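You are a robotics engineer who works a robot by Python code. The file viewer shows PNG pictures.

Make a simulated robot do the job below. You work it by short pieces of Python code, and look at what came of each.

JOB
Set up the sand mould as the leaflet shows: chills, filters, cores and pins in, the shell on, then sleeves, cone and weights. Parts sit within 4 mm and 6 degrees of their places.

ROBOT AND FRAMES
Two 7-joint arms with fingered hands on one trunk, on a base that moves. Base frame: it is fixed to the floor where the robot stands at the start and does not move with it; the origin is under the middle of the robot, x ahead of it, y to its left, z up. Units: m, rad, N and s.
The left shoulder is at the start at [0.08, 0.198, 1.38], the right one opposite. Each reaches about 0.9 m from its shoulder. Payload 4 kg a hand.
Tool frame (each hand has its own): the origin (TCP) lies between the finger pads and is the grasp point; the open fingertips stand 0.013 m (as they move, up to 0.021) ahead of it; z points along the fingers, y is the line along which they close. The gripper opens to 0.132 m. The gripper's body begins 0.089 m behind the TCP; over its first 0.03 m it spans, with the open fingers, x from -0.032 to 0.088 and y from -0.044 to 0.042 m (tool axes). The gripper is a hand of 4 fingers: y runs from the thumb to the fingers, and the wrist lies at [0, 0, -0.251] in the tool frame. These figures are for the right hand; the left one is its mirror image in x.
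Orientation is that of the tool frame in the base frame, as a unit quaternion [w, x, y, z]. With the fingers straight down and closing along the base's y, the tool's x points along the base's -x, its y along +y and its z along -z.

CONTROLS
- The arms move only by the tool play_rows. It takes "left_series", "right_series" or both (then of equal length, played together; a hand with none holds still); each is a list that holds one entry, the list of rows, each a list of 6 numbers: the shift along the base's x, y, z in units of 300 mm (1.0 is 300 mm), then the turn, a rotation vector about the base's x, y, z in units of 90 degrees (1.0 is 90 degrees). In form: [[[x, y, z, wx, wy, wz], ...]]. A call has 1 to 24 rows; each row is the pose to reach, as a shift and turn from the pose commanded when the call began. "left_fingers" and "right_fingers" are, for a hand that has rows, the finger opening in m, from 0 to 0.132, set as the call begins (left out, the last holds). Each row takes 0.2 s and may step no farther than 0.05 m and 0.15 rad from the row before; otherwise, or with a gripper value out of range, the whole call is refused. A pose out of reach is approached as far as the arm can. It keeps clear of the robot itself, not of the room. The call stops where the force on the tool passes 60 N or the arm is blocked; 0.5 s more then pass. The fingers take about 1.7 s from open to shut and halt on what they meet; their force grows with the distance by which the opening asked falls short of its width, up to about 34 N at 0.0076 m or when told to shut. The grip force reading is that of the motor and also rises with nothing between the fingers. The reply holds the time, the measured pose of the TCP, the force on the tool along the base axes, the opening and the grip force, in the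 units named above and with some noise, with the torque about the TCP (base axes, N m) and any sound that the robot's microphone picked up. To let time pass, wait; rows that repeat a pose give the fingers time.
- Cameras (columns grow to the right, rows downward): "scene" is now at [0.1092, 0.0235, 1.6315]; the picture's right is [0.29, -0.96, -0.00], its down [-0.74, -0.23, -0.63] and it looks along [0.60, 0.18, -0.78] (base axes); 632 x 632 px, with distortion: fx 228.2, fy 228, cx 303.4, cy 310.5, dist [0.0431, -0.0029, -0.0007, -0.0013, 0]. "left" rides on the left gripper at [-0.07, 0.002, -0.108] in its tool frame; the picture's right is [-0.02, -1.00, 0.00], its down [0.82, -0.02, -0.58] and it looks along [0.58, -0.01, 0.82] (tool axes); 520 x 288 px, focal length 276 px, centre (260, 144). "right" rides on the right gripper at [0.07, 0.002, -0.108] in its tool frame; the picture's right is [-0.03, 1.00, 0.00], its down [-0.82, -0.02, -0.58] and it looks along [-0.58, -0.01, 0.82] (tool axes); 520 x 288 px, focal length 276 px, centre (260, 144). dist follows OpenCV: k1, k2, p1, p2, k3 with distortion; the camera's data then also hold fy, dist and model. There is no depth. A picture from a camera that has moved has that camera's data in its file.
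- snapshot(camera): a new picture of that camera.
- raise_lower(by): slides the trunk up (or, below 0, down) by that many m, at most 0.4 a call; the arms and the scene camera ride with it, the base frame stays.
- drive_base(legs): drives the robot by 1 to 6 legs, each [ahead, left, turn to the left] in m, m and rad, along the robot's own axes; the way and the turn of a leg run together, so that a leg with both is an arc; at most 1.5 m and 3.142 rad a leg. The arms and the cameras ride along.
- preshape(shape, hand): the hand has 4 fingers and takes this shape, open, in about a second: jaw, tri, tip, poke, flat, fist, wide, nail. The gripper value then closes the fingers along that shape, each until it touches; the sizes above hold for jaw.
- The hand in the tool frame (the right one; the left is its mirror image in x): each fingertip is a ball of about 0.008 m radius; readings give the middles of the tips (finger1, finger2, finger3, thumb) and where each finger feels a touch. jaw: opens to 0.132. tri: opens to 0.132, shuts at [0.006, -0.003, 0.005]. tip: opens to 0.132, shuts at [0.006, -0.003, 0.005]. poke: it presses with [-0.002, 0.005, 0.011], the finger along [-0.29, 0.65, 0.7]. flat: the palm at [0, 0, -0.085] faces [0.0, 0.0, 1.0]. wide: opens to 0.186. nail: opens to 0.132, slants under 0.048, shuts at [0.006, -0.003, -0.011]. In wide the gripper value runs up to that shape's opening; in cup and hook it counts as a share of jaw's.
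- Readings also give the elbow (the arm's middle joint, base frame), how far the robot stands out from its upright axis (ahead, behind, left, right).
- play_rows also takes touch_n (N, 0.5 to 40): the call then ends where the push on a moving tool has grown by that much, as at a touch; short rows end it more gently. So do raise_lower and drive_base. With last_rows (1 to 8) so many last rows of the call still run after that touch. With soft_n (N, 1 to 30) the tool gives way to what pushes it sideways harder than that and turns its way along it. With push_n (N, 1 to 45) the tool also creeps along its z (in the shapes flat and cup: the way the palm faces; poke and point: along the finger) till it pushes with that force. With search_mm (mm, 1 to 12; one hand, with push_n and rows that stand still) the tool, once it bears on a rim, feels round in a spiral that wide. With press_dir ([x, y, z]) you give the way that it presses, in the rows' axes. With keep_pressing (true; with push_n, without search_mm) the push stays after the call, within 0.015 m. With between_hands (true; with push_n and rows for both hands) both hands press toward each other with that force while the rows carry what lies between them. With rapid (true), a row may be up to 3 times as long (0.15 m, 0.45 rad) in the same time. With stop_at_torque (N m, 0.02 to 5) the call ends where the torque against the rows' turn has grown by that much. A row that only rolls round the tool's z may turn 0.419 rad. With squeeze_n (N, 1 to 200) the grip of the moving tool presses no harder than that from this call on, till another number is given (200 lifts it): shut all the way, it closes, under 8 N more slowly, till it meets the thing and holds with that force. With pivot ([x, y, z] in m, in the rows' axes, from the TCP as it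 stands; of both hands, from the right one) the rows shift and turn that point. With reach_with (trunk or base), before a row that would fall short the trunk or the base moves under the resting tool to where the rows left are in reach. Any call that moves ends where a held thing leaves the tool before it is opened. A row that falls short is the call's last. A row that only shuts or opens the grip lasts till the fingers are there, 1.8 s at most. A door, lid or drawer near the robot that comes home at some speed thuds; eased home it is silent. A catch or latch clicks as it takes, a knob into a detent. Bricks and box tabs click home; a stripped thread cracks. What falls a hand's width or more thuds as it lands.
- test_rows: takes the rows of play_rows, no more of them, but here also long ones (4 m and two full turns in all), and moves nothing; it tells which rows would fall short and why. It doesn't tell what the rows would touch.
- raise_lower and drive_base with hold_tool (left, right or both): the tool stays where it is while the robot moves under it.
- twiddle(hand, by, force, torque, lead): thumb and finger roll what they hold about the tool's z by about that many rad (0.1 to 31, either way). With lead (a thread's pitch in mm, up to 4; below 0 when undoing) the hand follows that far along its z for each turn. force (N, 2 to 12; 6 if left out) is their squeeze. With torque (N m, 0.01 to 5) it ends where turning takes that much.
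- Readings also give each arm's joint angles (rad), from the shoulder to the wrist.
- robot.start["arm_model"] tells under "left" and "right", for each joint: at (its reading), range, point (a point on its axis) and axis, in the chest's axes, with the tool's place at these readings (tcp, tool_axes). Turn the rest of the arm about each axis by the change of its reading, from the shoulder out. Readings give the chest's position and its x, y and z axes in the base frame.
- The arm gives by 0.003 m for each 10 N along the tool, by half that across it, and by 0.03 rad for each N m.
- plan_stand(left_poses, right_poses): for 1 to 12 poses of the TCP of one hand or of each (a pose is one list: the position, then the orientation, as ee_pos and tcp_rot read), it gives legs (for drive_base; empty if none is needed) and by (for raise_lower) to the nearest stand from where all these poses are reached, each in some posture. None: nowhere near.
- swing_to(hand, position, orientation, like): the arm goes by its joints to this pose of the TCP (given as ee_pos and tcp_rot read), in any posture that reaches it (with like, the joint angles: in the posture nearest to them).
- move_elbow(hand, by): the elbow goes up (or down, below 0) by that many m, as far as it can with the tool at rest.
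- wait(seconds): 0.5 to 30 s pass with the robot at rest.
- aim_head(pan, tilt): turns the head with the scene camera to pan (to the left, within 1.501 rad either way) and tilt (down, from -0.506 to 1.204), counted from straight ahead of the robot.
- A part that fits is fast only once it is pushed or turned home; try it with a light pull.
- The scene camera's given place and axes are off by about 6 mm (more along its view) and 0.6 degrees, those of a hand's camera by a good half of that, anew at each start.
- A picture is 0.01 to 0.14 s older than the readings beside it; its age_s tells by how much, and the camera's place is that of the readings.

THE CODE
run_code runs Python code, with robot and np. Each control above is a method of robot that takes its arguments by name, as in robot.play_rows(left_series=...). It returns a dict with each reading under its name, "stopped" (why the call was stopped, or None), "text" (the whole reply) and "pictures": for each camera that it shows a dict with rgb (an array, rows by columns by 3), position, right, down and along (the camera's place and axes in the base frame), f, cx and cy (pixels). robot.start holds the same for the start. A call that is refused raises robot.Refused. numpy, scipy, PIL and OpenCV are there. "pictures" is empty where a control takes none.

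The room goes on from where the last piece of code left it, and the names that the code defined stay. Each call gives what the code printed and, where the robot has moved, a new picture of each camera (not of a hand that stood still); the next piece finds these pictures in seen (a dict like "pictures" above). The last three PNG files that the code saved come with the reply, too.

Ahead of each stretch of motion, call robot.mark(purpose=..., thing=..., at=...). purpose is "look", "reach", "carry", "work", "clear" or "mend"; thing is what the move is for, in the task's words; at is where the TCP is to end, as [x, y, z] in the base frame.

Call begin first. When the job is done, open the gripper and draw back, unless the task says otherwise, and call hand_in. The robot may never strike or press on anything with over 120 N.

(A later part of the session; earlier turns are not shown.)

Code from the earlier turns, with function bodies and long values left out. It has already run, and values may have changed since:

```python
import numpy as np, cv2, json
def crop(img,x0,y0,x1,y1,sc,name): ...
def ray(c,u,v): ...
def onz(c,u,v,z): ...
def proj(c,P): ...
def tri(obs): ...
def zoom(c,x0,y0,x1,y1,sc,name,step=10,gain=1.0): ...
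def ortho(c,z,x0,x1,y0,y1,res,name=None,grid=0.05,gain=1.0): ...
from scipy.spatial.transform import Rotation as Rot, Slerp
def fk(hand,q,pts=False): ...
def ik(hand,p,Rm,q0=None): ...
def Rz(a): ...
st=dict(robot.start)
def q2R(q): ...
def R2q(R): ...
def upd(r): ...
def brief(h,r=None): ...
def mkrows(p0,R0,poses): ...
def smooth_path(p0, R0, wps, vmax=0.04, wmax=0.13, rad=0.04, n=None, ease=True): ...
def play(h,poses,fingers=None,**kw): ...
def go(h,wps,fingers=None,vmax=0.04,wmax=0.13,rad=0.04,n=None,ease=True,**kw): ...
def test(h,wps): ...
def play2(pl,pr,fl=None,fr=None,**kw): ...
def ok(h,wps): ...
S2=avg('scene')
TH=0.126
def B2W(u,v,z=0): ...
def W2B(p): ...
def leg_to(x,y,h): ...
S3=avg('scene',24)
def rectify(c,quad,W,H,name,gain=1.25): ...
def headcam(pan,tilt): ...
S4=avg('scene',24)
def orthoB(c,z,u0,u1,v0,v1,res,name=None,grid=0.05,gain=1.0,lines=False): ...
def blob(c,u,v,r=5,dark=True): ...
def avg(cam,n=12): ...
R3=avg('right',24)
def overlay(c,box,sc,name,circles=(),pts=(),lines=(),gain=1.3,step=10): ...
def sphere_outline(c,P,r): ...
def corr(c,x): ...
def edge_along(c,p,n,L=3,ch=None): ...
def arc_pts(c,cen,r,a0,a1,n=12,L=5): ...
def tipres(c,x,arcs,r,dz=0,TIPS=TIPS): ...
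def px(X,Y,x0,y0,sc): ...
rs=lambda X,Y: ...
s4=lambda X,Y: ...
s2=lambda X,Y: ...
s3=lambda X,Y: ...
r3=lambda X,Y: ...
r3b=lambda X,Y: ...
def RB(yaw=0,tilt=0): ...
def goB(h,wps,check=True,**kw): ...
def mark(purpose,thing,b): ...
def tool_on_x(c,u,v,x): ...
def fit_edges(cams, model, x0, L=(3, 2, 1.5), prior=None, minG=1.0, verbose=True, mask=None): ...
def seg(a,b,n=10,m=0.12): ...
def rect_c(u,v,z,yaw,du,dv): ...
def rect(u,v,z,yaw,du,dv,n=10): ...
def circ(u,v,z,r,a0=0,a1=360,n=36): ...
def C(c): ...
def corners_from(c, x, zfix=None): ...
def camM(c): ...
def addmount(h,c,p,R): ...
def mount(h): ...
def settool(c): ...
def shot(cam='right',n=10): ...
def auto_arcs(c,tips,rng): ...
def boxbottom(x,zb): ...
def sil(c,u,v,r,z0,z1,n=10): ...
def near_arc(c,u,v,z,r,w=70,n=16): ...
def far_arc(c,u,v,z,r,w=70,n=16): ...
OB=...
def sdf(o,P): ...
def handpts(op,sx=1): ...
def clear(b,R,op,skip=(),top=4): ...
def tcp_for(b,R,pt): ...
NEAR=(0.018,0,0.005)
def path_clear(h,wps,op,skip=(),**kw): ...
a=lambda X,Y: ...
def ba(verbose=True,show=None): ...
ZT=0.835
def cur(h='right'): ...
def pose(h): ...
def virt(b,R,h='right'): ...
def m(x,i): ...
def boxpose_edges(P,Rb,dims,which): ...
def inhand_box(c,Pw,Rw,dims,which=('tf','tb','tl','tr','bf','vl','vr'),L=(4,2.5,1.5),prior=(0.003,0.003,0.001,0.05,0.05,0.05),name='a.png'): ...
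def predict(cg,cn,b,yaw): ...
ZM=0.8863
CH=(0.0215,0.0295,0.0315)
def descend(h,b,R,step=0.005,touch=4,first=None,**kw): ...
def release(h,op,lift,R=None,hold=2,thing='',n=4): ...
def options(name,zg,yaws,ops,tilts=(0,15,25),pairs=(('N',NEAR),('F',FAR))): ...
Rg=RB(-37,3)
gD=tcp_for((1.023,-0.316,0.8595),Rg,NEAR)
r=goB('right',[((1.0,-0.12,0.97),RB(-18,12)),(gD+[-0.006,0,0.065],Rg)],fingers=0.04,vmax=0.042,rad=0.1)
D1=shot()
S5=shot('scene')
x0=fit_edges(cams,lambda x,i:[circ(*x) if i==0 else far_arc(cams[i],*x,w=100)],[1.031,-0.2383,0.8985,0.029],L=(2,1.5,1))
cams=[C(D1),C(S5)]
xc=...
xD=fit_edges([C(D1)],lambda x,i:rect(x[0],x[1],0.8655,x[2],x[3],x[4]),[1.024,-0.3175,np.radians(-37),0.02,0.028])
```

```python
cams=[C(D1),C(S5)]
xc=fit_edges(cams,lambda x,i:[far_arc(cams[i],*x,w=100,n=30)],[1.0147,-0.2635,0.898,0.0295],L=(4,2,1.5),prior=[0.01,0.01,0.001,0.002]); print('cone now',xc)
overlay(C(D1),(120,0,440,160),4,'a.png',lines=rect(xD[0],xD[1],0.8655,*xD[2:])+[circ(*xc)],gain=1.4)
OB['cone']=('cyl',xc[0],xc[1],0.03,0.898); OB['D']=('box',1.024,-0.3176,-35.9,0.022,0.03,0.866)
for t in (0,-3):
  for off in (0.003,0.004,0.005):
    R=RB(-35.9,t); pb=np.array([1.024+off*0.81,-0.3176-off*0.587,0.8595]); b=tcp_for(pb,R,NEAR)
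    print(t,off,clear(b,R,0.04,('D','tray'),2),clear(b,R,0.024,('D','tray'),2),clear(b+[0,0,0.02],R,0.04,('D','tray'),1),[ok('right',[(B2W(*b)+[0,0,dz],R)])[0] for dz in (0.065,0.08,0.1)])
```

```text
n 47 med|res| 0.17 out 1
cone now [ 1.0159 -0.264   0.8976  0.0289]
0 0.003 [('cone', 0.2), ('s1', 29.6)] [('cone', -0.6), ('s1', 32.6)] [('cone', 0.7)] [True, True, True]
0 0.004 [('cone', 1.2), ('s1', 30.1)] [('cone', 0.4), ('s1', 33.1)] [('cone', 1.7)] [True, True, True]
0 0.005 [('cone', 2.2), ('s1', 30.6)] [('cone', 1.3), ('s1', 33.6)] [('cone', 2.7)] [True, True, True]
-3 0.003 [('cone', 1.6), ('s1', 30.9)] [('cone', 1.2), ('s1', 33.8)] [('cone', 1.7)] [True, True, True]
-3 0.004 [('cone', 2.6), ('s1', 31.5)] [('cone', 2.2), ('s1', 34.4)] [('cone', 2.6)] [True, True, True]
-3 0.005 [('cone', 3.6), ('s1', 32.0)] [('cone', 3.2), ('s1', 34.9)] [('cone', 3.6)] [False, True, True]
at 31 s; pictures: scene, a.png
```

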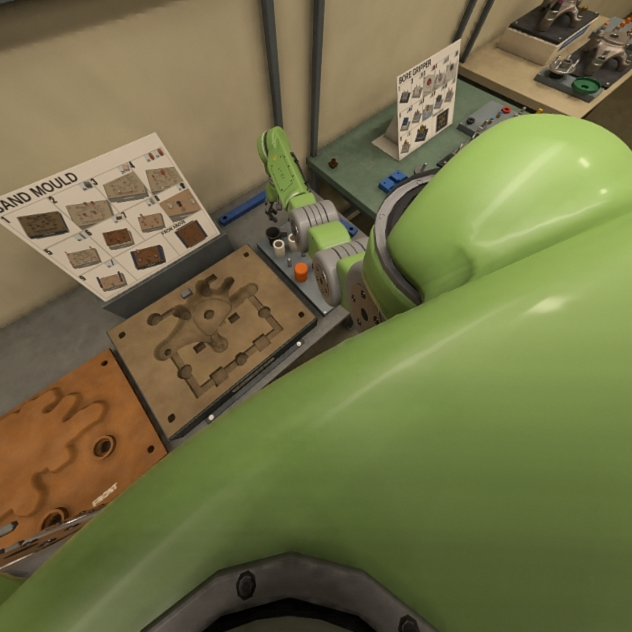

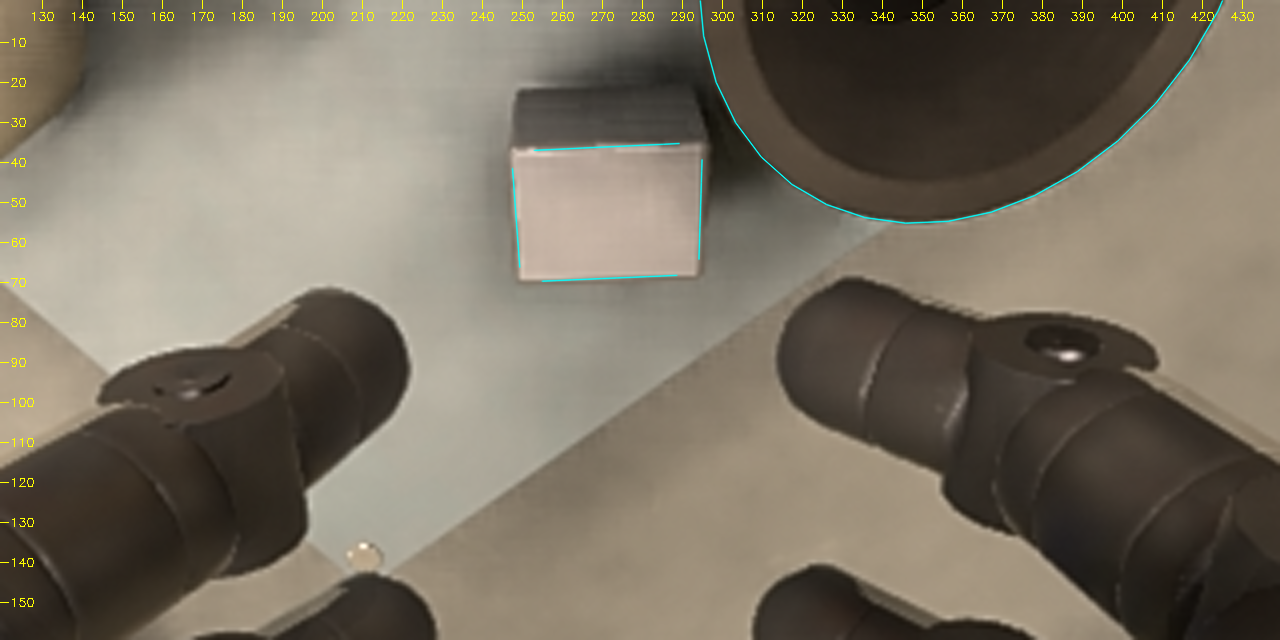

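```python
Rg=RB(-35.9,-2); pb=np.array([1.024+0.004*0.81,-0.3176-0.004*0.587,0.8595]); gD=tcp_for(pb,Rg,NEAR)
mark('reach','second chill',gD)
r=goB('right',[(gD+[0,0,0.072],Rg)],vmax=0.008,wmax=0.04)
D2=shot(); print(gD,st['right_joint angles'],st['chest position'])
xD2=fit_edges([C(D2)],lambda x,i:rect(x[0],x[1],0.8655,x[2],x[3],x[4]),[1.024,-0.3175,np.radians(-36),0.02,0.028]); print(xD2,np.degrees(xD2[2]))
print('pinch',W2B(D2['tp']+D2['tR']@np.array(NEAR)),pb)
```

```text
right t 32.4 p [ 1.075  -0.1969  0.9357] z [-0.0368  0.0143 -0.9992] yaw -28.8 F [-0.3, -0.6, 0.3] T [0.02, -0.02, -0.02] w 0.0395 gf 0.0 stop None
  bench [ 1.0417 -0.3304  0.9357]
[ 1.042  -0.3306  0.8639] [0.358, 1.237, -0.096, 0.22, 2.641, 1.674, 1.335] [0.38, 0.1286, 1.378]
  n 40 med|res| 0.15 out 0
[ 1.0236 -0.3182 -0.6351  0.0203  0.0281] -36.38802693361635
pinch [ 1.027  -0.3198  0.9314] [ 1.0272 -0.3199  0.8595]
at 32 s; pictures: scene, right
```

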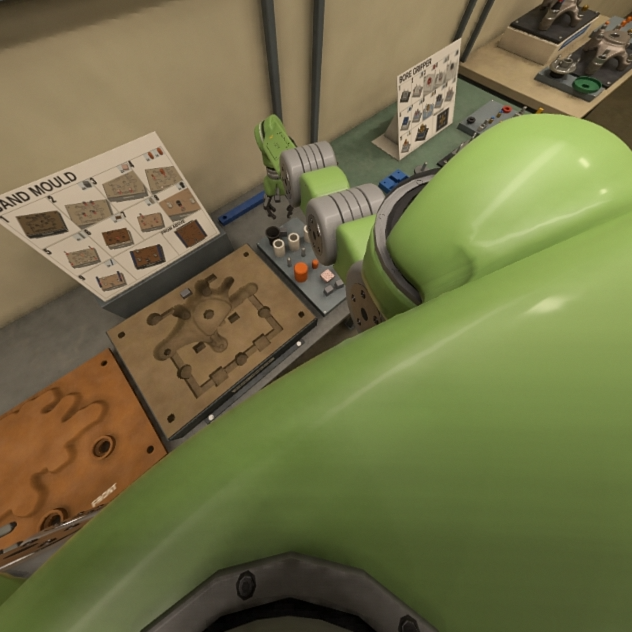

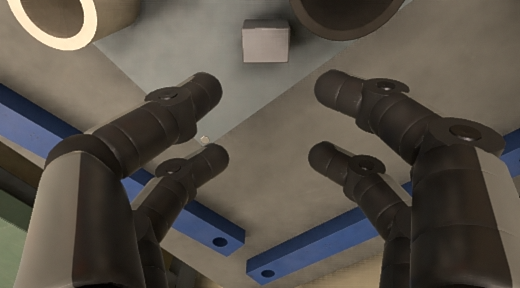

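```python
r=upd(robot.raise_lower(by=-0.072,touch_n=4)); brief('right')
D3=shot(); print('pinch',W2B(D3['tp']+D3['tR']@np.array(NEAR)),pb)
overlay(C(D3),(140,0,400,200),5,'a.png',lines=rect(xD2[0],xD2[1],0.8655,*xD2[2:])+[circ(*xc)],gain=1.3);
```

```text
right t 37.7 p [ 1.076  -0.1971  0.8628] z [-0.0366  0.0125 -0.9993] yaw -28.8 F [0.7, -0.4, 0.0] T [0.0, 0.01, 0.0] w 0.0395 gf 0.1 stop None
pinch [ 1.028  -0.3201  0.8585] [ 1.0272 -0.3199  0.8595]
at 38 s; pictures: scene, right, left, a.png
```

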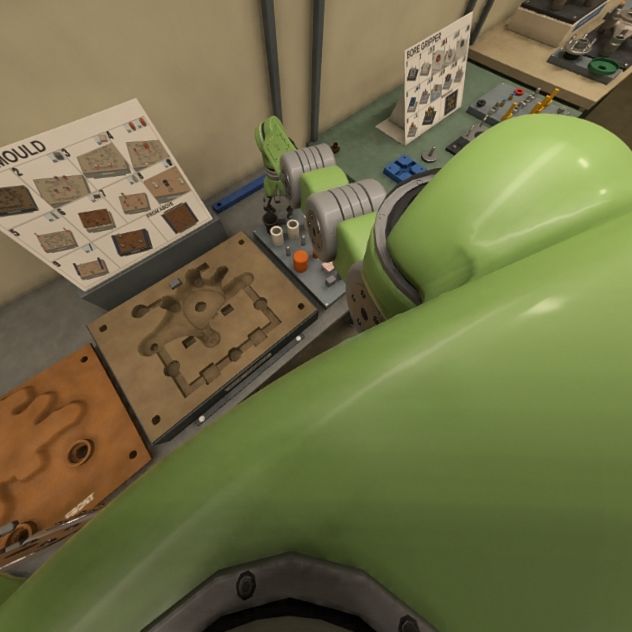

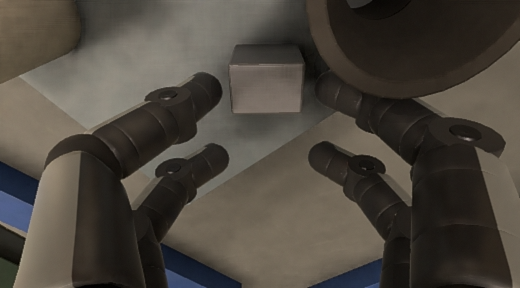

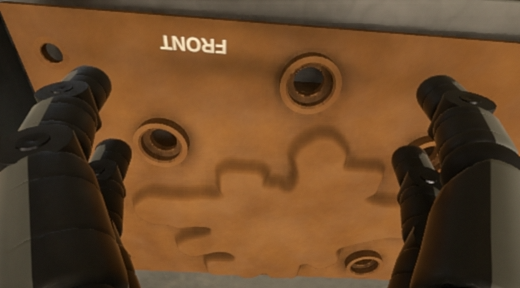

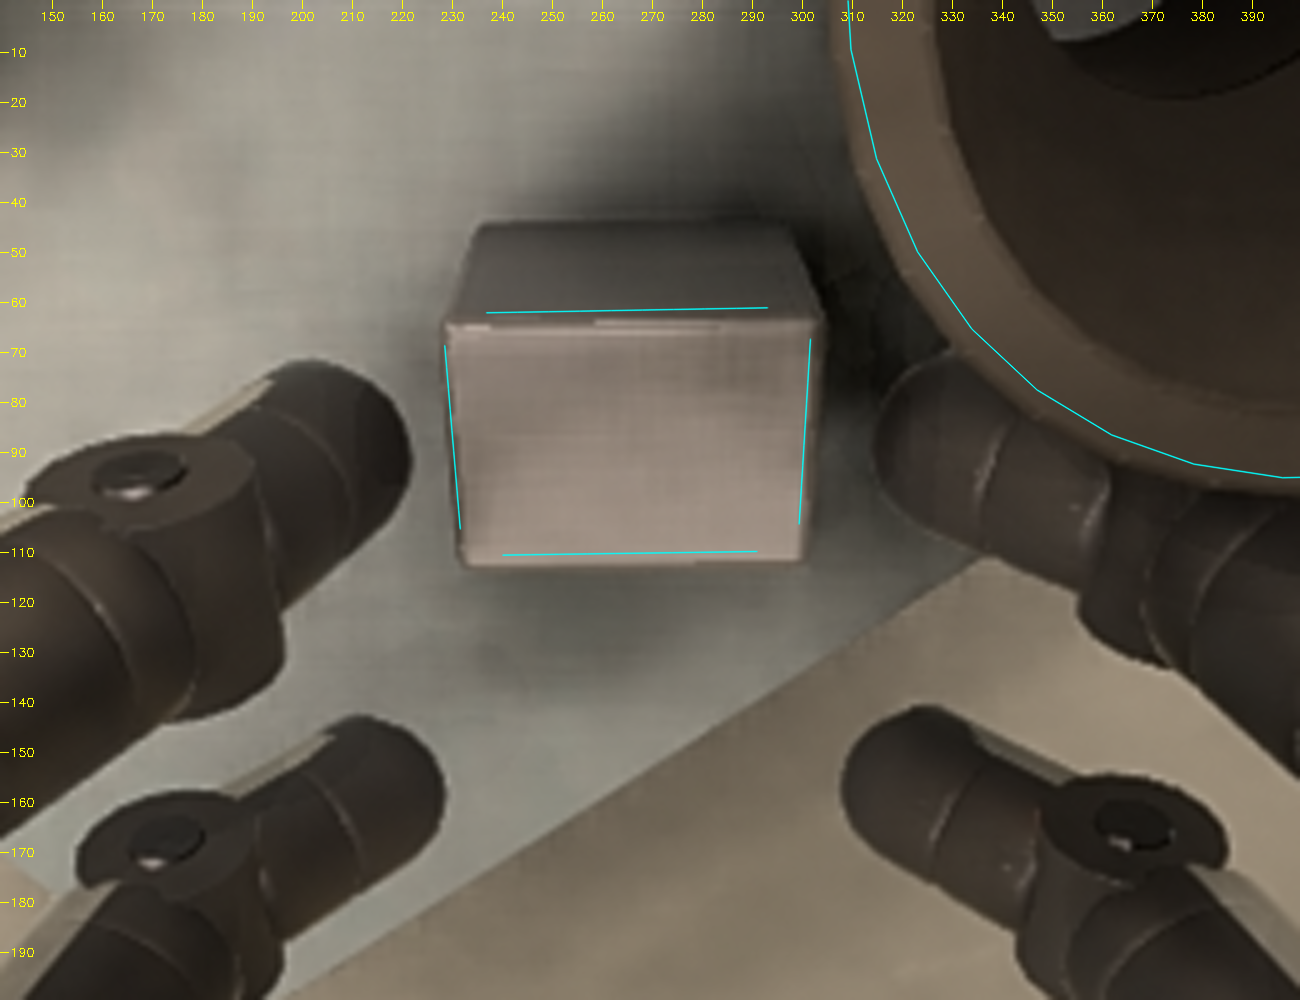

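```python
L4=shot('left'); S6=shot('scene')
def grip(h,op,sq,n=2,shift=None):
    p,R=pose(h)
    if shift is not None: p=p+shift
    r=play(h,[(p,R)]*n,fingers=op,squeeze_n=sq); brief(h); print('  tips',st[h+'_fingertips'],'touch',r.get(h+'_touch')); return r
r=grip('right',0.018,18)
D4=shot()
mark('carry','second chill to the rear right pocket',(1.022,0.026,0.90))
r=upd(robot.raise_lower(by=0.072)); brief('right')
D5=shot()
hp,hR=inhand_box(D5,*predict(D4,D5,(1.0245,-0.318,0.850),-36.2),CH,prior=(0.003,0.003,0.0003,0.03,0.03,0.03)); print(hp)
print(np.degrees(Rot.from_matrix(Rz(-TH+np.radians(36))@D5['tR']@hR).as_rotvec()))
```

```text
right t 38.9 p [ 1.0761 -0.1972  0.8627] z [-0.0364  0.0117 -0.9992] yaw -28.8 F [0.0, 0.5, -0.1] T [-0.02, 0.0, 0.03] w 0.0238 gf 17.3 stop None
  tips [[0.0183, 0.0206, 0.0039], [-0.0174, 0.0051, -0.0005], [-0.0187, -0.0067, -0.0008], [0.0194, -0.0203, 0.0043]] touch [[0.0181, 0.0154, 0.0041], None, None, [0.0193, -0.0149, 0.0034]]
right t 40.5 p [ 1.0761 -0.1982  0.9358] z [-0.0347  0.014  -0.9993] yaw -29.0 F [0.3, -0.5, -1.6] T [0.0, 0.01, 0.01] w 0.0237 gf 18.2 stop None
  n 70 med|res| 0.31 out 16
  shift [ 1.7213 -0.0323 -2.7589] rot deg [ 0.6633 -0.4061  0.676 ]
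[0.0203 0.0005 0.0162]
[ 0.9367 -0.0526  0.3475]
at 40 s; pictures: scene, right, left, a.png
```

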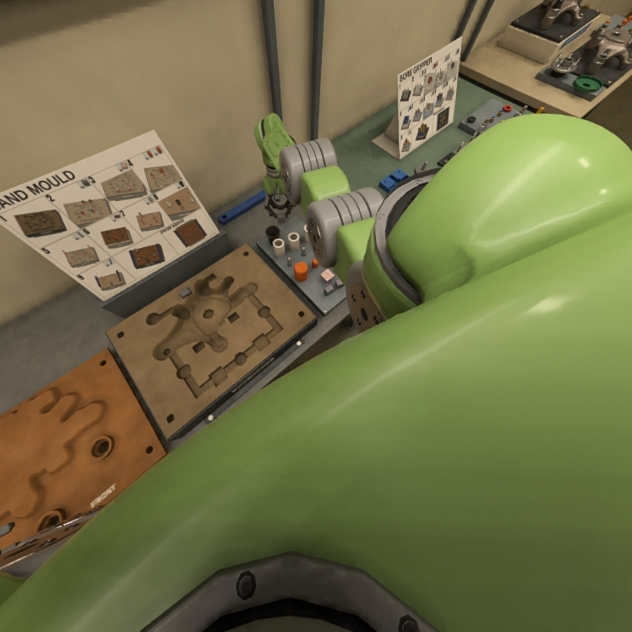

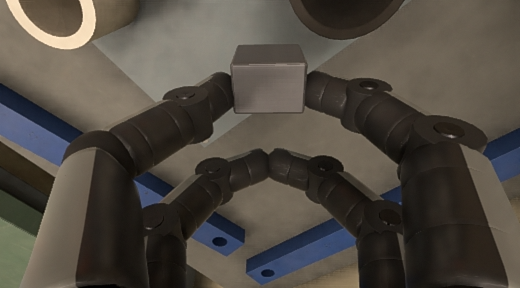

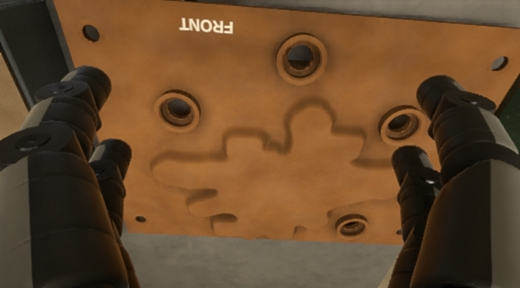

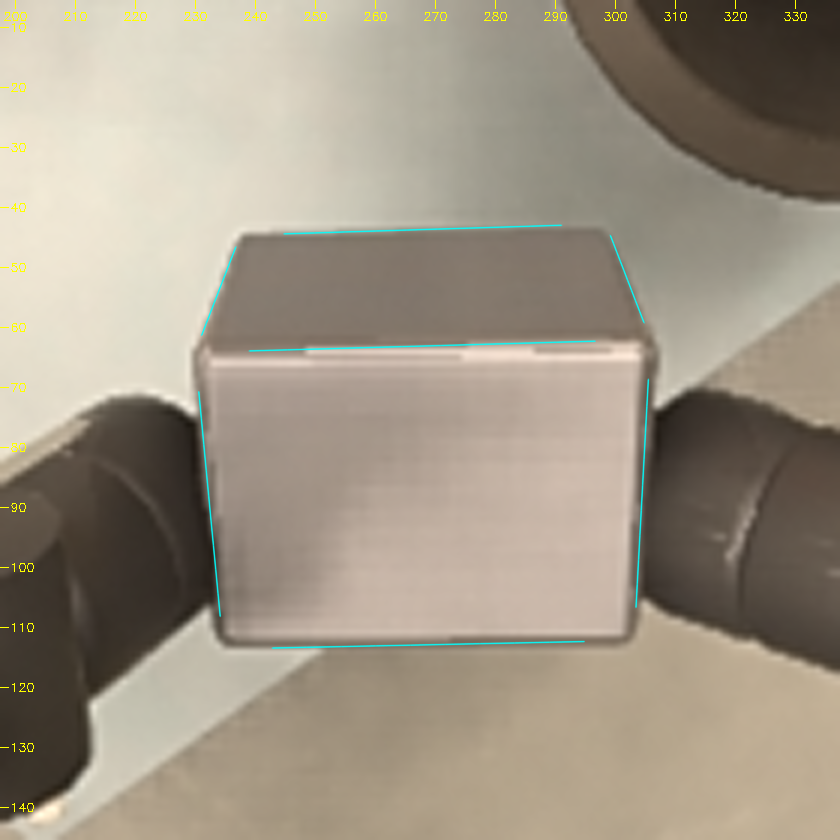

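```python
def top_in(c,x0,z,dims=(0.0202,0.028),L=(4,2,1.5)):
    x=fit_edges([C(c)],lambda x,i:rect(x[0],x[1],z,x[2],*dims),x0,L=L); print('  top',x[:2],'yaw %.1f'%np.degrees(x[2])); return x
def held_from(cg,x,zc):
    return cg['tR'].T@(B2W(x[0],x[1],zc)-cg['tp']), cg['tR'].T@Rz(TH+x[2])
xg=top_in(D4,[1.0245,-0.318,np.radians(-36)],0.8655)
hpD,hRD=held_from(D4,xg,0.850); print(hpD)
Rp=Rz(TH-0.008)@hRD.T
hov=tcp_for((0.992,-0.02,ZM+0.016+0.022),Rp,hpD)
print(np.round(proj(virt(hov,Rp),np.array(rect_c(1.0,0.026,ZM,0,0.026,0.034)))).tolist())
r=goB('right',[((1.02,-0.32,1.0),RB(-33,-2)),((1.005,-0.13,1.0),RB(-10,-2)),(hov,Rp)],vmax=0.03,rad=0.05)
D6=shot(); print(st['right_joint angles'],st['chest position'])
def pocket(c,p0,dims=(0.027,0.0345),sides=(0,1,2,3),z=None,name='a.png',L=(5,3,1.5),box=70):
    z=ZM if z is None else z; d=C(c)
    mk=lambda x,i:[rect(x[0],x[1],z,-0.008,*dims)[k] for k in sides]
    x=fit_edges([d],mk,p0[:2],L=L); uv=proj(d,B2W(x[0],x[1],z))[0]
    overlay(d,(uv[0]-box*1.5,uv[1]-box,uv[0]+box*1.5,uv[1]+box),5,name,lines=mk(x,0),gain=1.5); print('  pocket',x,'was',np.array(p0[:2])); return x
xp=pocket(D6,(1.0002,0.026),sides=(0,2,3))
```

```text
n 40 med|res| 0.24 out 6
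  top [ 1.0251 -0.318 ] yaw -35.8
[0.0214 0.0001 0.0135]
[[319.0, 42.0], [382.0, 40.0], [373.0, 85.0], [316.0, 87.0]]
right t 44.2 p [1.0065 0.111  0.9373] z [-0.0359 -0.0094 -0.9993] yaw 6.9 F [-0.2, -0.4, -0.9] T [0.02, -0.06, 0.01] w 0.0236 gf 18.0 stop None
  bench [ 1.0125 -0.0164  0.9373]
[-0.183, 0.503, 0.752, 0.365, 2.466, 2.032, 1.08] [0.3806, 0.1296, 1.3756]
  n 30 med|res| 0.61 out 9
  pocket [1.0003 0.0262] was [1.0002 0.026 ]
at 44 s; pictures: scene, right, a.png
```

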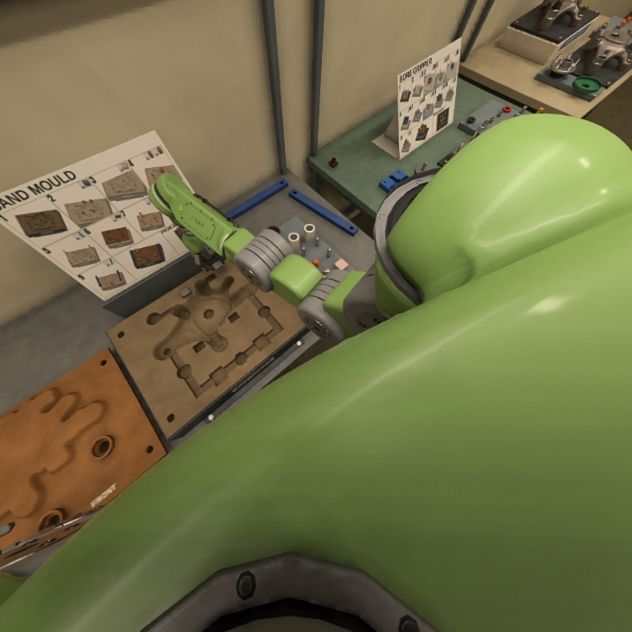

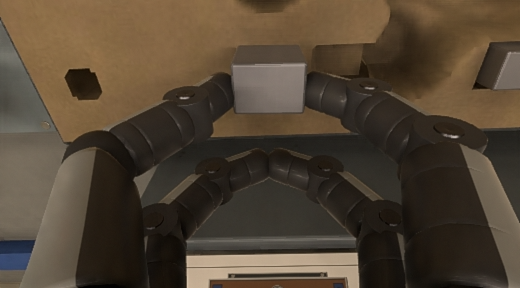

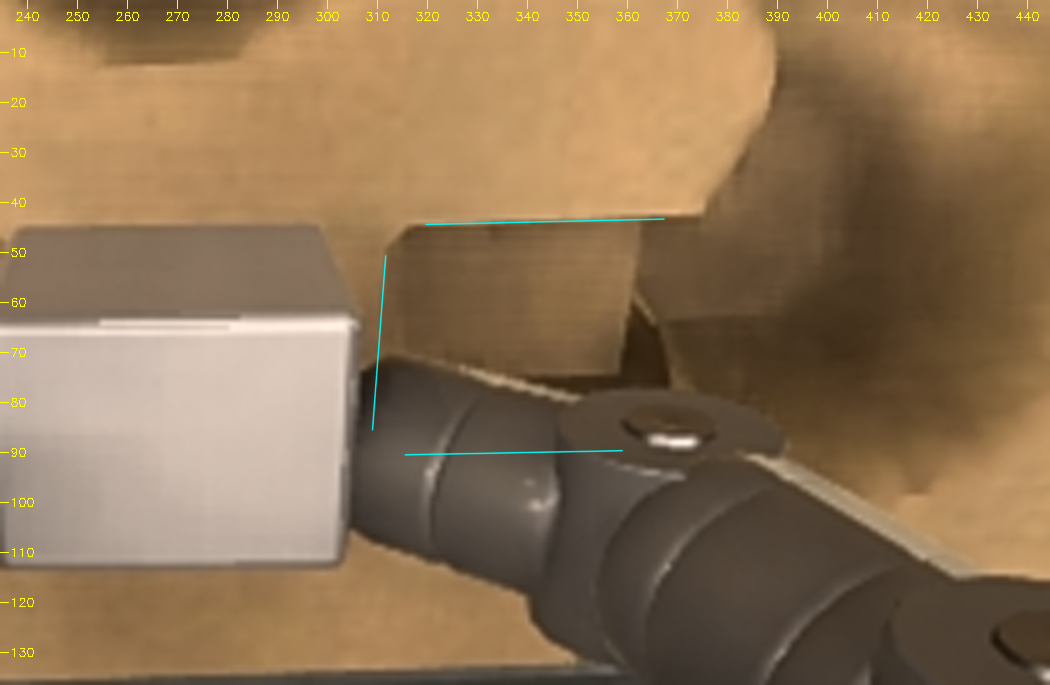

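```python
def insert_chill(xp,hp,Rp,pinch=NEAR):
    fin=tcp_for((xp[0],xp[1],0.88),Rp,hp); zb=(B2W(*fin)+Rp@np.array(pinch))[2]; fin[2]+=ZM+0.0098-zb
    goB('right',[(fin+[0,0,0.031],Rp),(fin+[0,0,0.021],Rp)],vmax=0.02,rad=0.01)
    return descend('right',fin,Rp)
r=insert_chill(xp,hpD,Rp)
```

```text
right t 46.2 p [1.0117 0.1507 0.9224] z [-0.036  -0.0111 -0.9993] yaw 6.3 F [0.9, -0.3, -0.7] T [-0.01, -0.05, 0.01] w 0.0236 gf 17.7 stop None
  bench [1.0226 0.0223 0.9224]
right t 47.7 p [1.0096 0.1552 0.8987] z [-0.0392 -0.0102 -0.9992] yaw 6.4 F [-0.1, -0.1, -2.0] T [0.05, -0.03, -0.01] w 0.0229 gf 18.2 stop None
  at [1.0211 0.0271 0.8987] aim [1.0222 0.0259 0.9004]
at 48 s; pictures: scene, right
```

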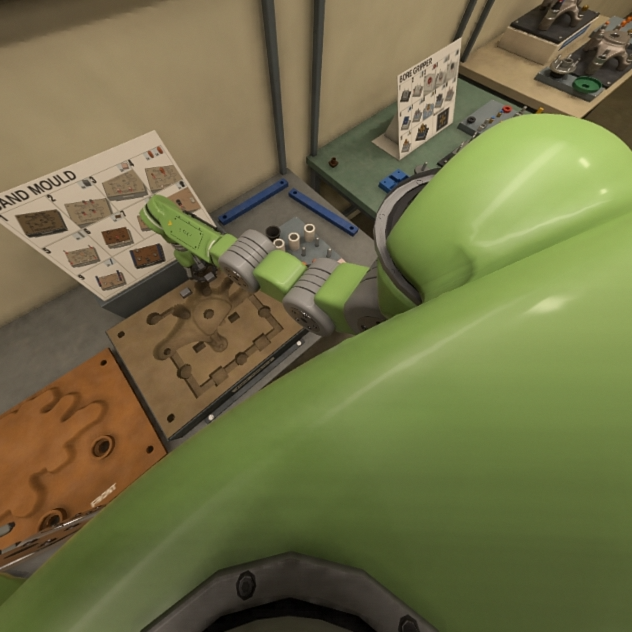

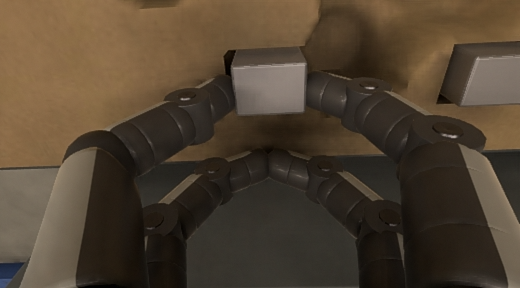

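```python
D7=shot(); print(W2B(D7['tp']),st['right_fingertips'],r.get('right_touch'))
Pw=D7['tp']+D7['tR']@hpD; print(W2B(Pw))
xg=top_in(D7,[W2B(Pw)[0],W2B(Pw)[1],0],Pw[2]+0.0155)
overlay(C(D7),(190,10,350,130),8,'a.png',lines=rect(1.0003,0.0262,ZM,-0.008,0.027,0.0345)+rect(xg[0],xg[1],Pw[2]+0.0155,xg[2],0.0202,0.028),gain=1.7)
overlay(C(D7),(400,10,520,130),8,'b.png',lines=rect(1.0016,0.1227,ZM,-0.008,0.027,0.0345),gain=1.7);
```

```text
[1.0211 0.0271 0.8987] [[0.0182, 0.0217, 0.0052], [-0.0174, 0.0051, -0.0005], [-0.0187, -0.0067, -0.0008], [0.0181, -0.0184, 0.0044]] [[0.0196, 0.0163, 0.0055], None, None, [0.0187, -0.0134, 0.0043]]
[0.9992 0.0274 0.8861]
  n 40 med|res| 0.50 out 10
  top [0.9995 0.0277] yaw 1.9
at 48 s; pictures: a.png, b.png
```

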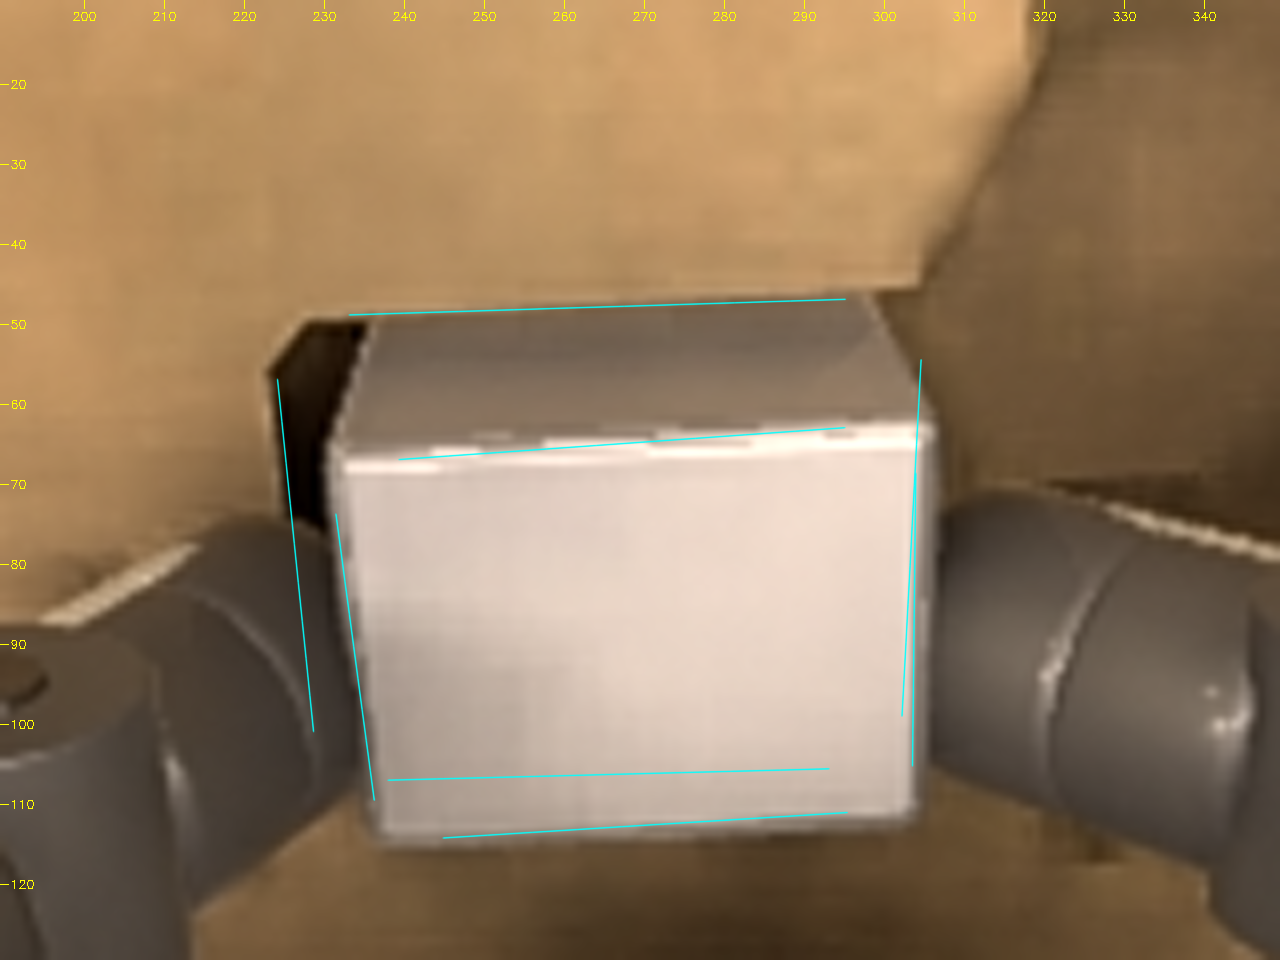

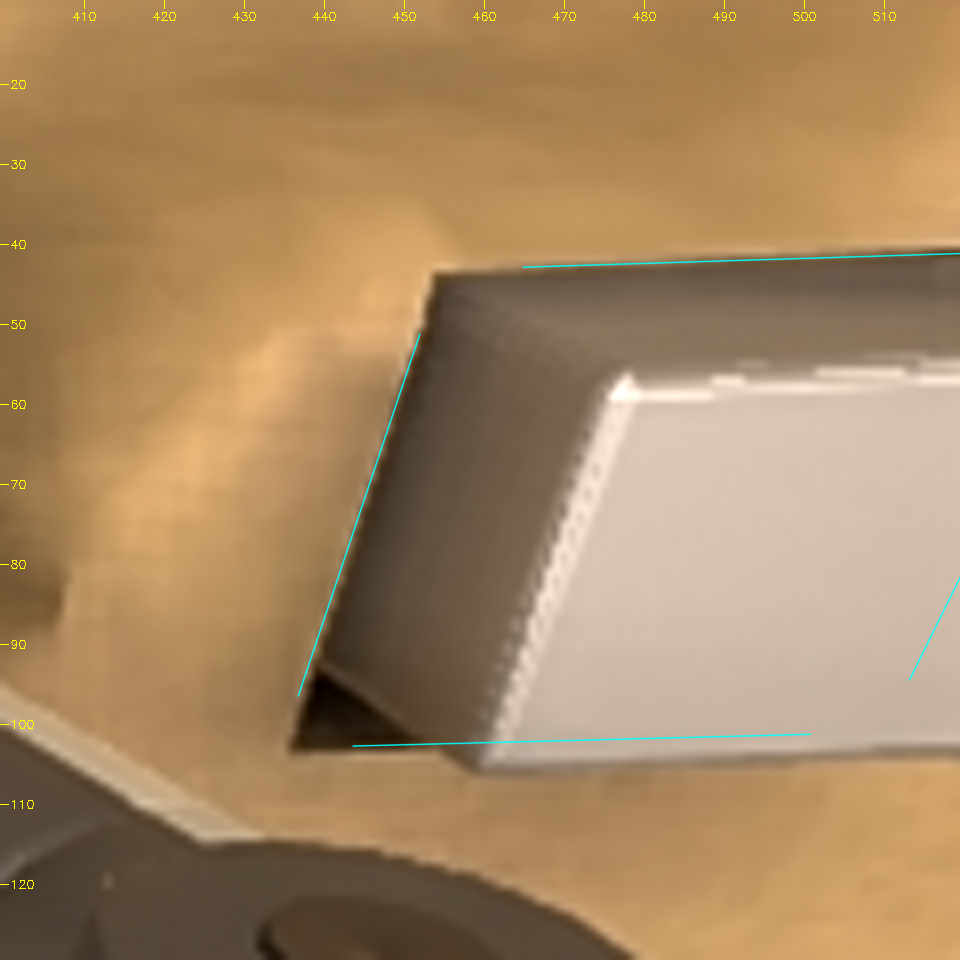

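```python
import re
def tips_cmd(h,row=(0,0,0,0,0,0)):
    t=robot.test_rows(**{h+'_series':[[list(map(float,row))]]})['text']
    return np.array(json.loads(re.search(r'base frame\): (\[\[.*?\]\])',t).group(1)))
T_=np.mean([tips_cmd('right',[d/0.3]*3+[0,0,0])-d for d in np.linspace(-0.00045,0.00045,10)],0)
loc=np.array(st['right_fingertips']); p,R=pose('right')
print(T_, W2B(T_.mean(0)-Rp@loc.mean(0)), W2B(p))
```

```text
[[0.9903 0.1742 0.8942]
 [1.0281 0.1625 0.8991]
 [1.0293 0.1516 0.8991]
 [0.9949 0.1345 0.8955]] [1.0223 0.027  0.899 ] [1.0211 0.0271 0.8987]
at 48 s; pictures: scene
```

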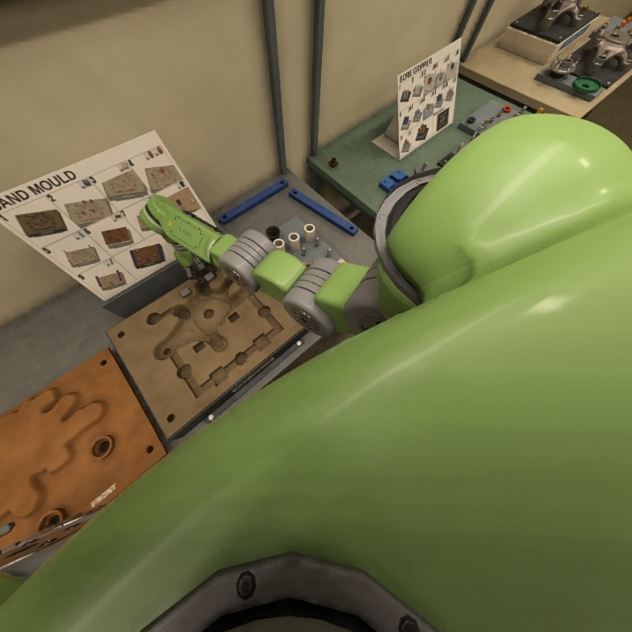

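```python
CR={'right':Rp.copy(),'left':pose('left')[1]}
def cmd(h):
    p=np.mean([tips_cmd(h,(0,0,0,*w)).mean(0) for w in ((0,0,0),(2,0,0),(0,2,0),(0,0,2))],0)
    pm,Rm=pose(h); e=Rot.from_matrix(Rm@CR[h].T).as_rotvec()
    R=Rm if np.linalg.norm(e)>0.025 else Rot.from_rotvec(0.35*e).as_matrix()@CR[h]
    return p,R
def play(h,poses,fingers=None,base=None,**kw):
    p0,R0=cmd(h) if base is None else base
    a={h+'_series':[mkrows(p0,R0,poses)]}
    if fingers is not None: a[h+'_fingers']=float(fingers)
    r=upd(robot.play_rows(**a,**kw)); CR[h]=poses[-1][1]
    return r
def play2(pl,pr,fl=None,fr=None,**kw):
    a={}
    for h,ps,f in (('left',pl,fl),('right',pr,fr)):
        p0,R0=cmd(h); a[h+'_series']=[mkrows(p0,R0,ps)]; CR[h]=ps[-1][1]
        if f is not None: a[h+'_fingers']=float(f)
    return upd(robot.play_rows(**a,**kw))
def go(h,wps,fingers=None,vmax=0.04,wmax=0.13,rad=0.04,n=None,ease=True,hold=0,**kw):
    p0,R0=cmd(h); ps=[(p0,R0)]*hold+smooth_path(p0,R0,wps,vmax,wmax,rad,n,ease); base=(p0,R0)
    while ps:
        k=len(ps) if len(ps)<=24 else (len(ps)+1)//2 if len(ps)<=48 else 24
        r=play(h,ps[:k],fingers,base=base,**kw); base=ps[k-1]; ps=ps[k:]
        if r['stopped'] or 'out of reach' in r['text']: print(r['text'][-900:]); break
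    brief(h); return r
def grip(h,op,sq,n=2,shift=None):
    b=cmd(h); p,R=b
    if shift is not None: p=p+shift
    r=play(h,[(p,R)]*n,fingers=op,base=b,squeeze_n=sq); brief(h); print('  tips',st[h+'_fingertips'],'touch',r.get(h+'_touch')); return r
def release(h,op,lift,R=None,hold=2,thing='',n=4):
    p0,R0=cmd(h); R=R0 if R is None else R
    tgt=p0+B2W(*lift); robot.mark(purpose='clear',thing=thing,at=[float(x) for x in tgt])
    ps=[(p0,R0)]*hold+smooth_path(p0,R0,[(tgt,R)],n=n)
    r=play(h,ps,fingers=op,base=(p0,R0)); brief(h); return r
print(W2B(cmd('right')[0]))
r=release('right',0.042,(-0.012,0,0.06),thing='second chill',hold=3,n=5)
D8=shot(); print(W2B(D8['tp']),W2B(cmd('right')[0]))
overlay(C(D8),(200,0,460,110),5,'a.png',lines=rect(1.0003,0.0262,ZM,-0.008,0.027,0.0345)+rect(1.0016,0.1227,ZM,-0.008,0.027,0.0345),gain=1.4)
del OB['D']
print('B'); options('B',0.8595,(-4.7,85.3,-94.7),(0.038,0.031,0.031),tilts=(0,15))
print('C'); options('C',0.8595,(-16.2,73.8,-106.2),(0.038,0.031,0.031),tilts=(0,15))
```

```text
[1.0222 0.0273 0.8986]
right t 50.5 p [0.9992 0.1547 0.9591] z [-0.0351 -0.0072 -0.9993] yaw 6.4 F [-0.1, -0.5, -0.3] T [0.02, -0.02, 0.03] w 0.0428 gf 0.1 stop None
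[1.0107 0.0279 0.9591] [1.0103 0.0273 0.9587]
B
-4.7 N 0 [('f1', -7.7), ('C', -6.5)] [('f1', -3.3), ('C', 3.3)] True
-4.7 N 15 [('C', -6.8), ('f1', 1.6)] [('C', 2.3), ('f1', 4.0)] True
-4.7 F 0 [('C', -6.5), ('f1', 21.9)] [('C', 3.3), ('f1', 21.2)] True
-4.7 F 15 [('C', -6.7), ('f1', 20.8)] [('C', 3.4), ('f1', 19.4)] True
85.3 N 0 [('f1', 7.8), ('bc', 24.4)] [('f1', 12.4), ('C', 23.8)] True
85.3 N 15 [('f1', 6.6), ('C', 26.9)] [('f1', 10.0), ('C', 21.9)] True
85.3 F 0 [('f1', -2.3), ('C', 3.4)] [('C', -11.1), ('f1', 6.9)] True
85.3 F 15 [('C', 3.9), ('f1', 4.2)] [('C', -5.7), ('f1', 13.7)] True
-94.7 N 0 [('f1', -2.3), ('C', 3.4)] [('C', -11.1), ('f1', 6.9)] True
-94.7 N 15 [('C', 3.9), ('f1', 4.2)] [('C', -5.7), ('f1', 13.7)] True
-94.7 F 0 [('f1', 7.8), ('bc', 24.4)] [('f1', 12.4), ('C', 23.8)] True
-94.7 F 15 [('f1', 6.6), ('C', 26.9)] [('f1', 10.0), ('C', 21.9)] True
C
-16.2 N 0 [('f1', -7.7), ('B', -6.3)] [('f1', -7.7), ('B', 3.7)] True
-16.2 N 15 [('B', -6.8), ('f1', 1.6)] [('f1', 1.6), ('B', 2.7)] True
-16.2 F 0 [('B', -6.3), ('f1', 17.3)] [('B', 3.7), ('f1', 21.6)] True
-16.2 F 15 [('B', -6.4), ('f1', 15.1)] [('B', 3.7), ('f1', 18.3)] True
73.8 N 0 [('f1', -6.6), ('B', -1.5)] [('B', -11.8), ('f1', 2.9)] True
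73.8 N 15 [('B', -0.7), ('f1', 1.1)] [('B', -5.7), ('f1', 10.0)] True
73.8 F 0 [('f1', 0.9), ('f2', 8.5)] [('f1', 9.6), ('f2', 16.1)] True
73.8 F 15 [('f1', 0.4), ('f2', 14.0)] [('f1', 8.6), ('B', 20.1)] True
-106.2 N 0 [('f1', 0.9), ('f2', 8.5)] [('f1', 9.6), ('f2', 16.1)] True
-106.2 N 15 [('f1', 0.4), ('f2', 14.0)] [('f1', 8.6), ('B', 20.1)] True
-106.2 F 0 [('f1', -6.6), ('B', -1.5)] [('B', -11.8), ('f1', 2.9)] True
-106.2 F 15 [('B', -0.7), ('f1', 1.1)] [('B', -5.7), ('f1', 10.0)] True
at 50 s; pictures: scene, right, a.png
```

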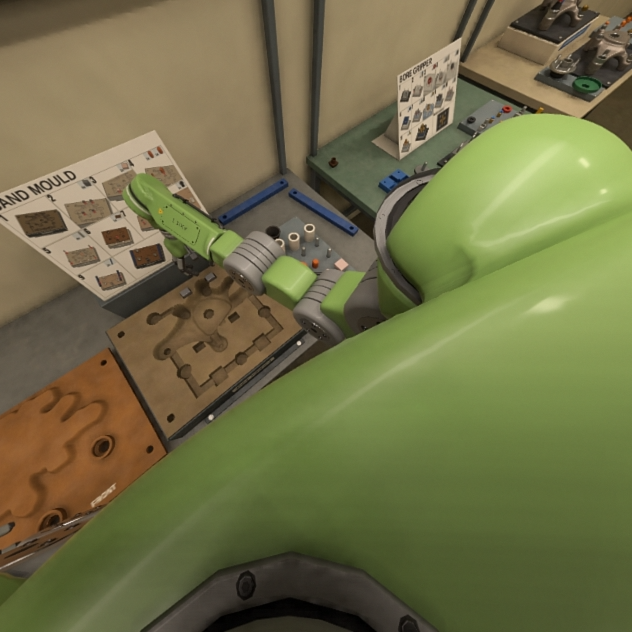

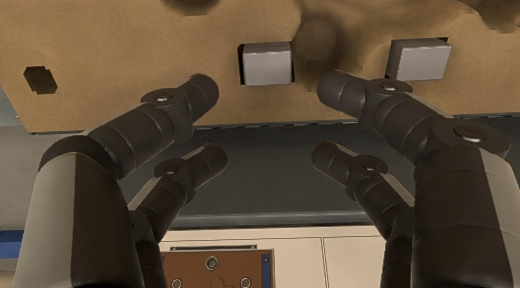

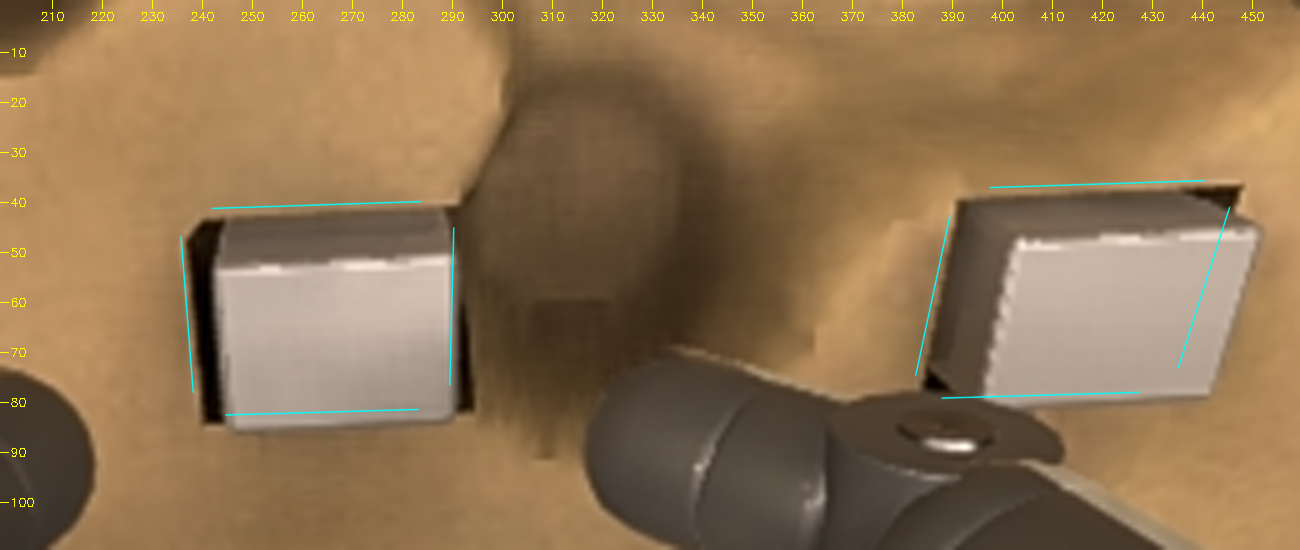

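```python
Rg=RB(85.3,0); gB=tcp_for((0.7052,-0.2795,0.8595),Rg,NEAR)
mark('reach','third chill',gB)
r=goB('right',[((0.82,-0.16,0.99),RB(50)),(gB+[0.004,0,0.055],Rg)],fingers=0.033,vmax=0.04,rad=0.1)
B1=shot()
xg=top_in(B1,[0.7052,-0.2795,np.radians(-4.7)],0.8655)
xgC=top_in(B1,[0.699,-0.3287,np.radians(-16.2)],0.8655)
overlay(C(B1),(120,0,440,160),4,'a.png',lines=rect(xg[0],xg[1],0.8655,xg[2],0.02,0.028),gain=1.3);
```

```text
.3, -0.1, -0.6]
right_ft_torque: [-0.01, 0.02, 0.0]
right_gripper_width: 0.0324
right_finger_force: 0.0
right_shape: tip
right_fingertips: [[0.0185, 0.0245, 0.006], [-0.0182, 0.0234, 0.0053], [-0.0186, -0.0238, 0.0047], [0.0174, -0.0234, 0.0047]]
right_joint angles: [0.105, -0.707, 1.676, 0.873, 2.292, 2.32, -0.251]
right_elbow: [0.5341, -0.0573, 1.1824]
right joints allow a turn about the tool's z of: [3.665, -2.618]
the right upper arm leant on something, up to 11 N
trunk travel left (down, up): [-0.785, 0.055]
robot x, y, heading: [0.3799, 0.1271, 0.122]
stands out: [0.501, 0.275, 0.645, 0.31]
chest position: [0.3809, 0.131, 1.375]
chest axes: [[0.9924, 0.1231, -0.002], [-0.1231, 0.9924, -0.001], [0.0018, 0.0012, 1.0]]
head pan, tilt: [-0.7, 1.19]
stops so far: 1
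stopped in row 10 (right hand): the arm was blocked (arm near the robot's body); the commanded pose is now the measured one
right t 53.4 p [ 0.8388 -0.0486  0.9785] z [ 0.007   0.0001 -0.9999] yaw 56.7 F [-0.3, -0.1, -0.6] T [-0.01, 0.02, 0.0] w 0.0324 gf 0.0 stop stopped in row 10 (right hand): the arm was blocked (arm near the robot's body); the commanded pose is now the measured one
  bench [ 0.8261 -0.1536  0.9785]
numpy/_core/fromnumeric.py:3860: RuntimeWarning: Mean of empty slice.
  return _methods._mean(a, axis=axis, dtype=dtype,
numpy/_core/_methods.py:144: RuntimeWarning: invalid value encountered in scalar divide
  ret = ret.dtype.type(ret / rcount)
  n 0 med|res| nan out 0
  top [ 0.7052 -0.2795] yaw -4.7
  n 0 med|res| nan out 0
  top [ 0.699  -0.3287] yaw -16.2
at 53 s; pictures: scene, right, a.png
```

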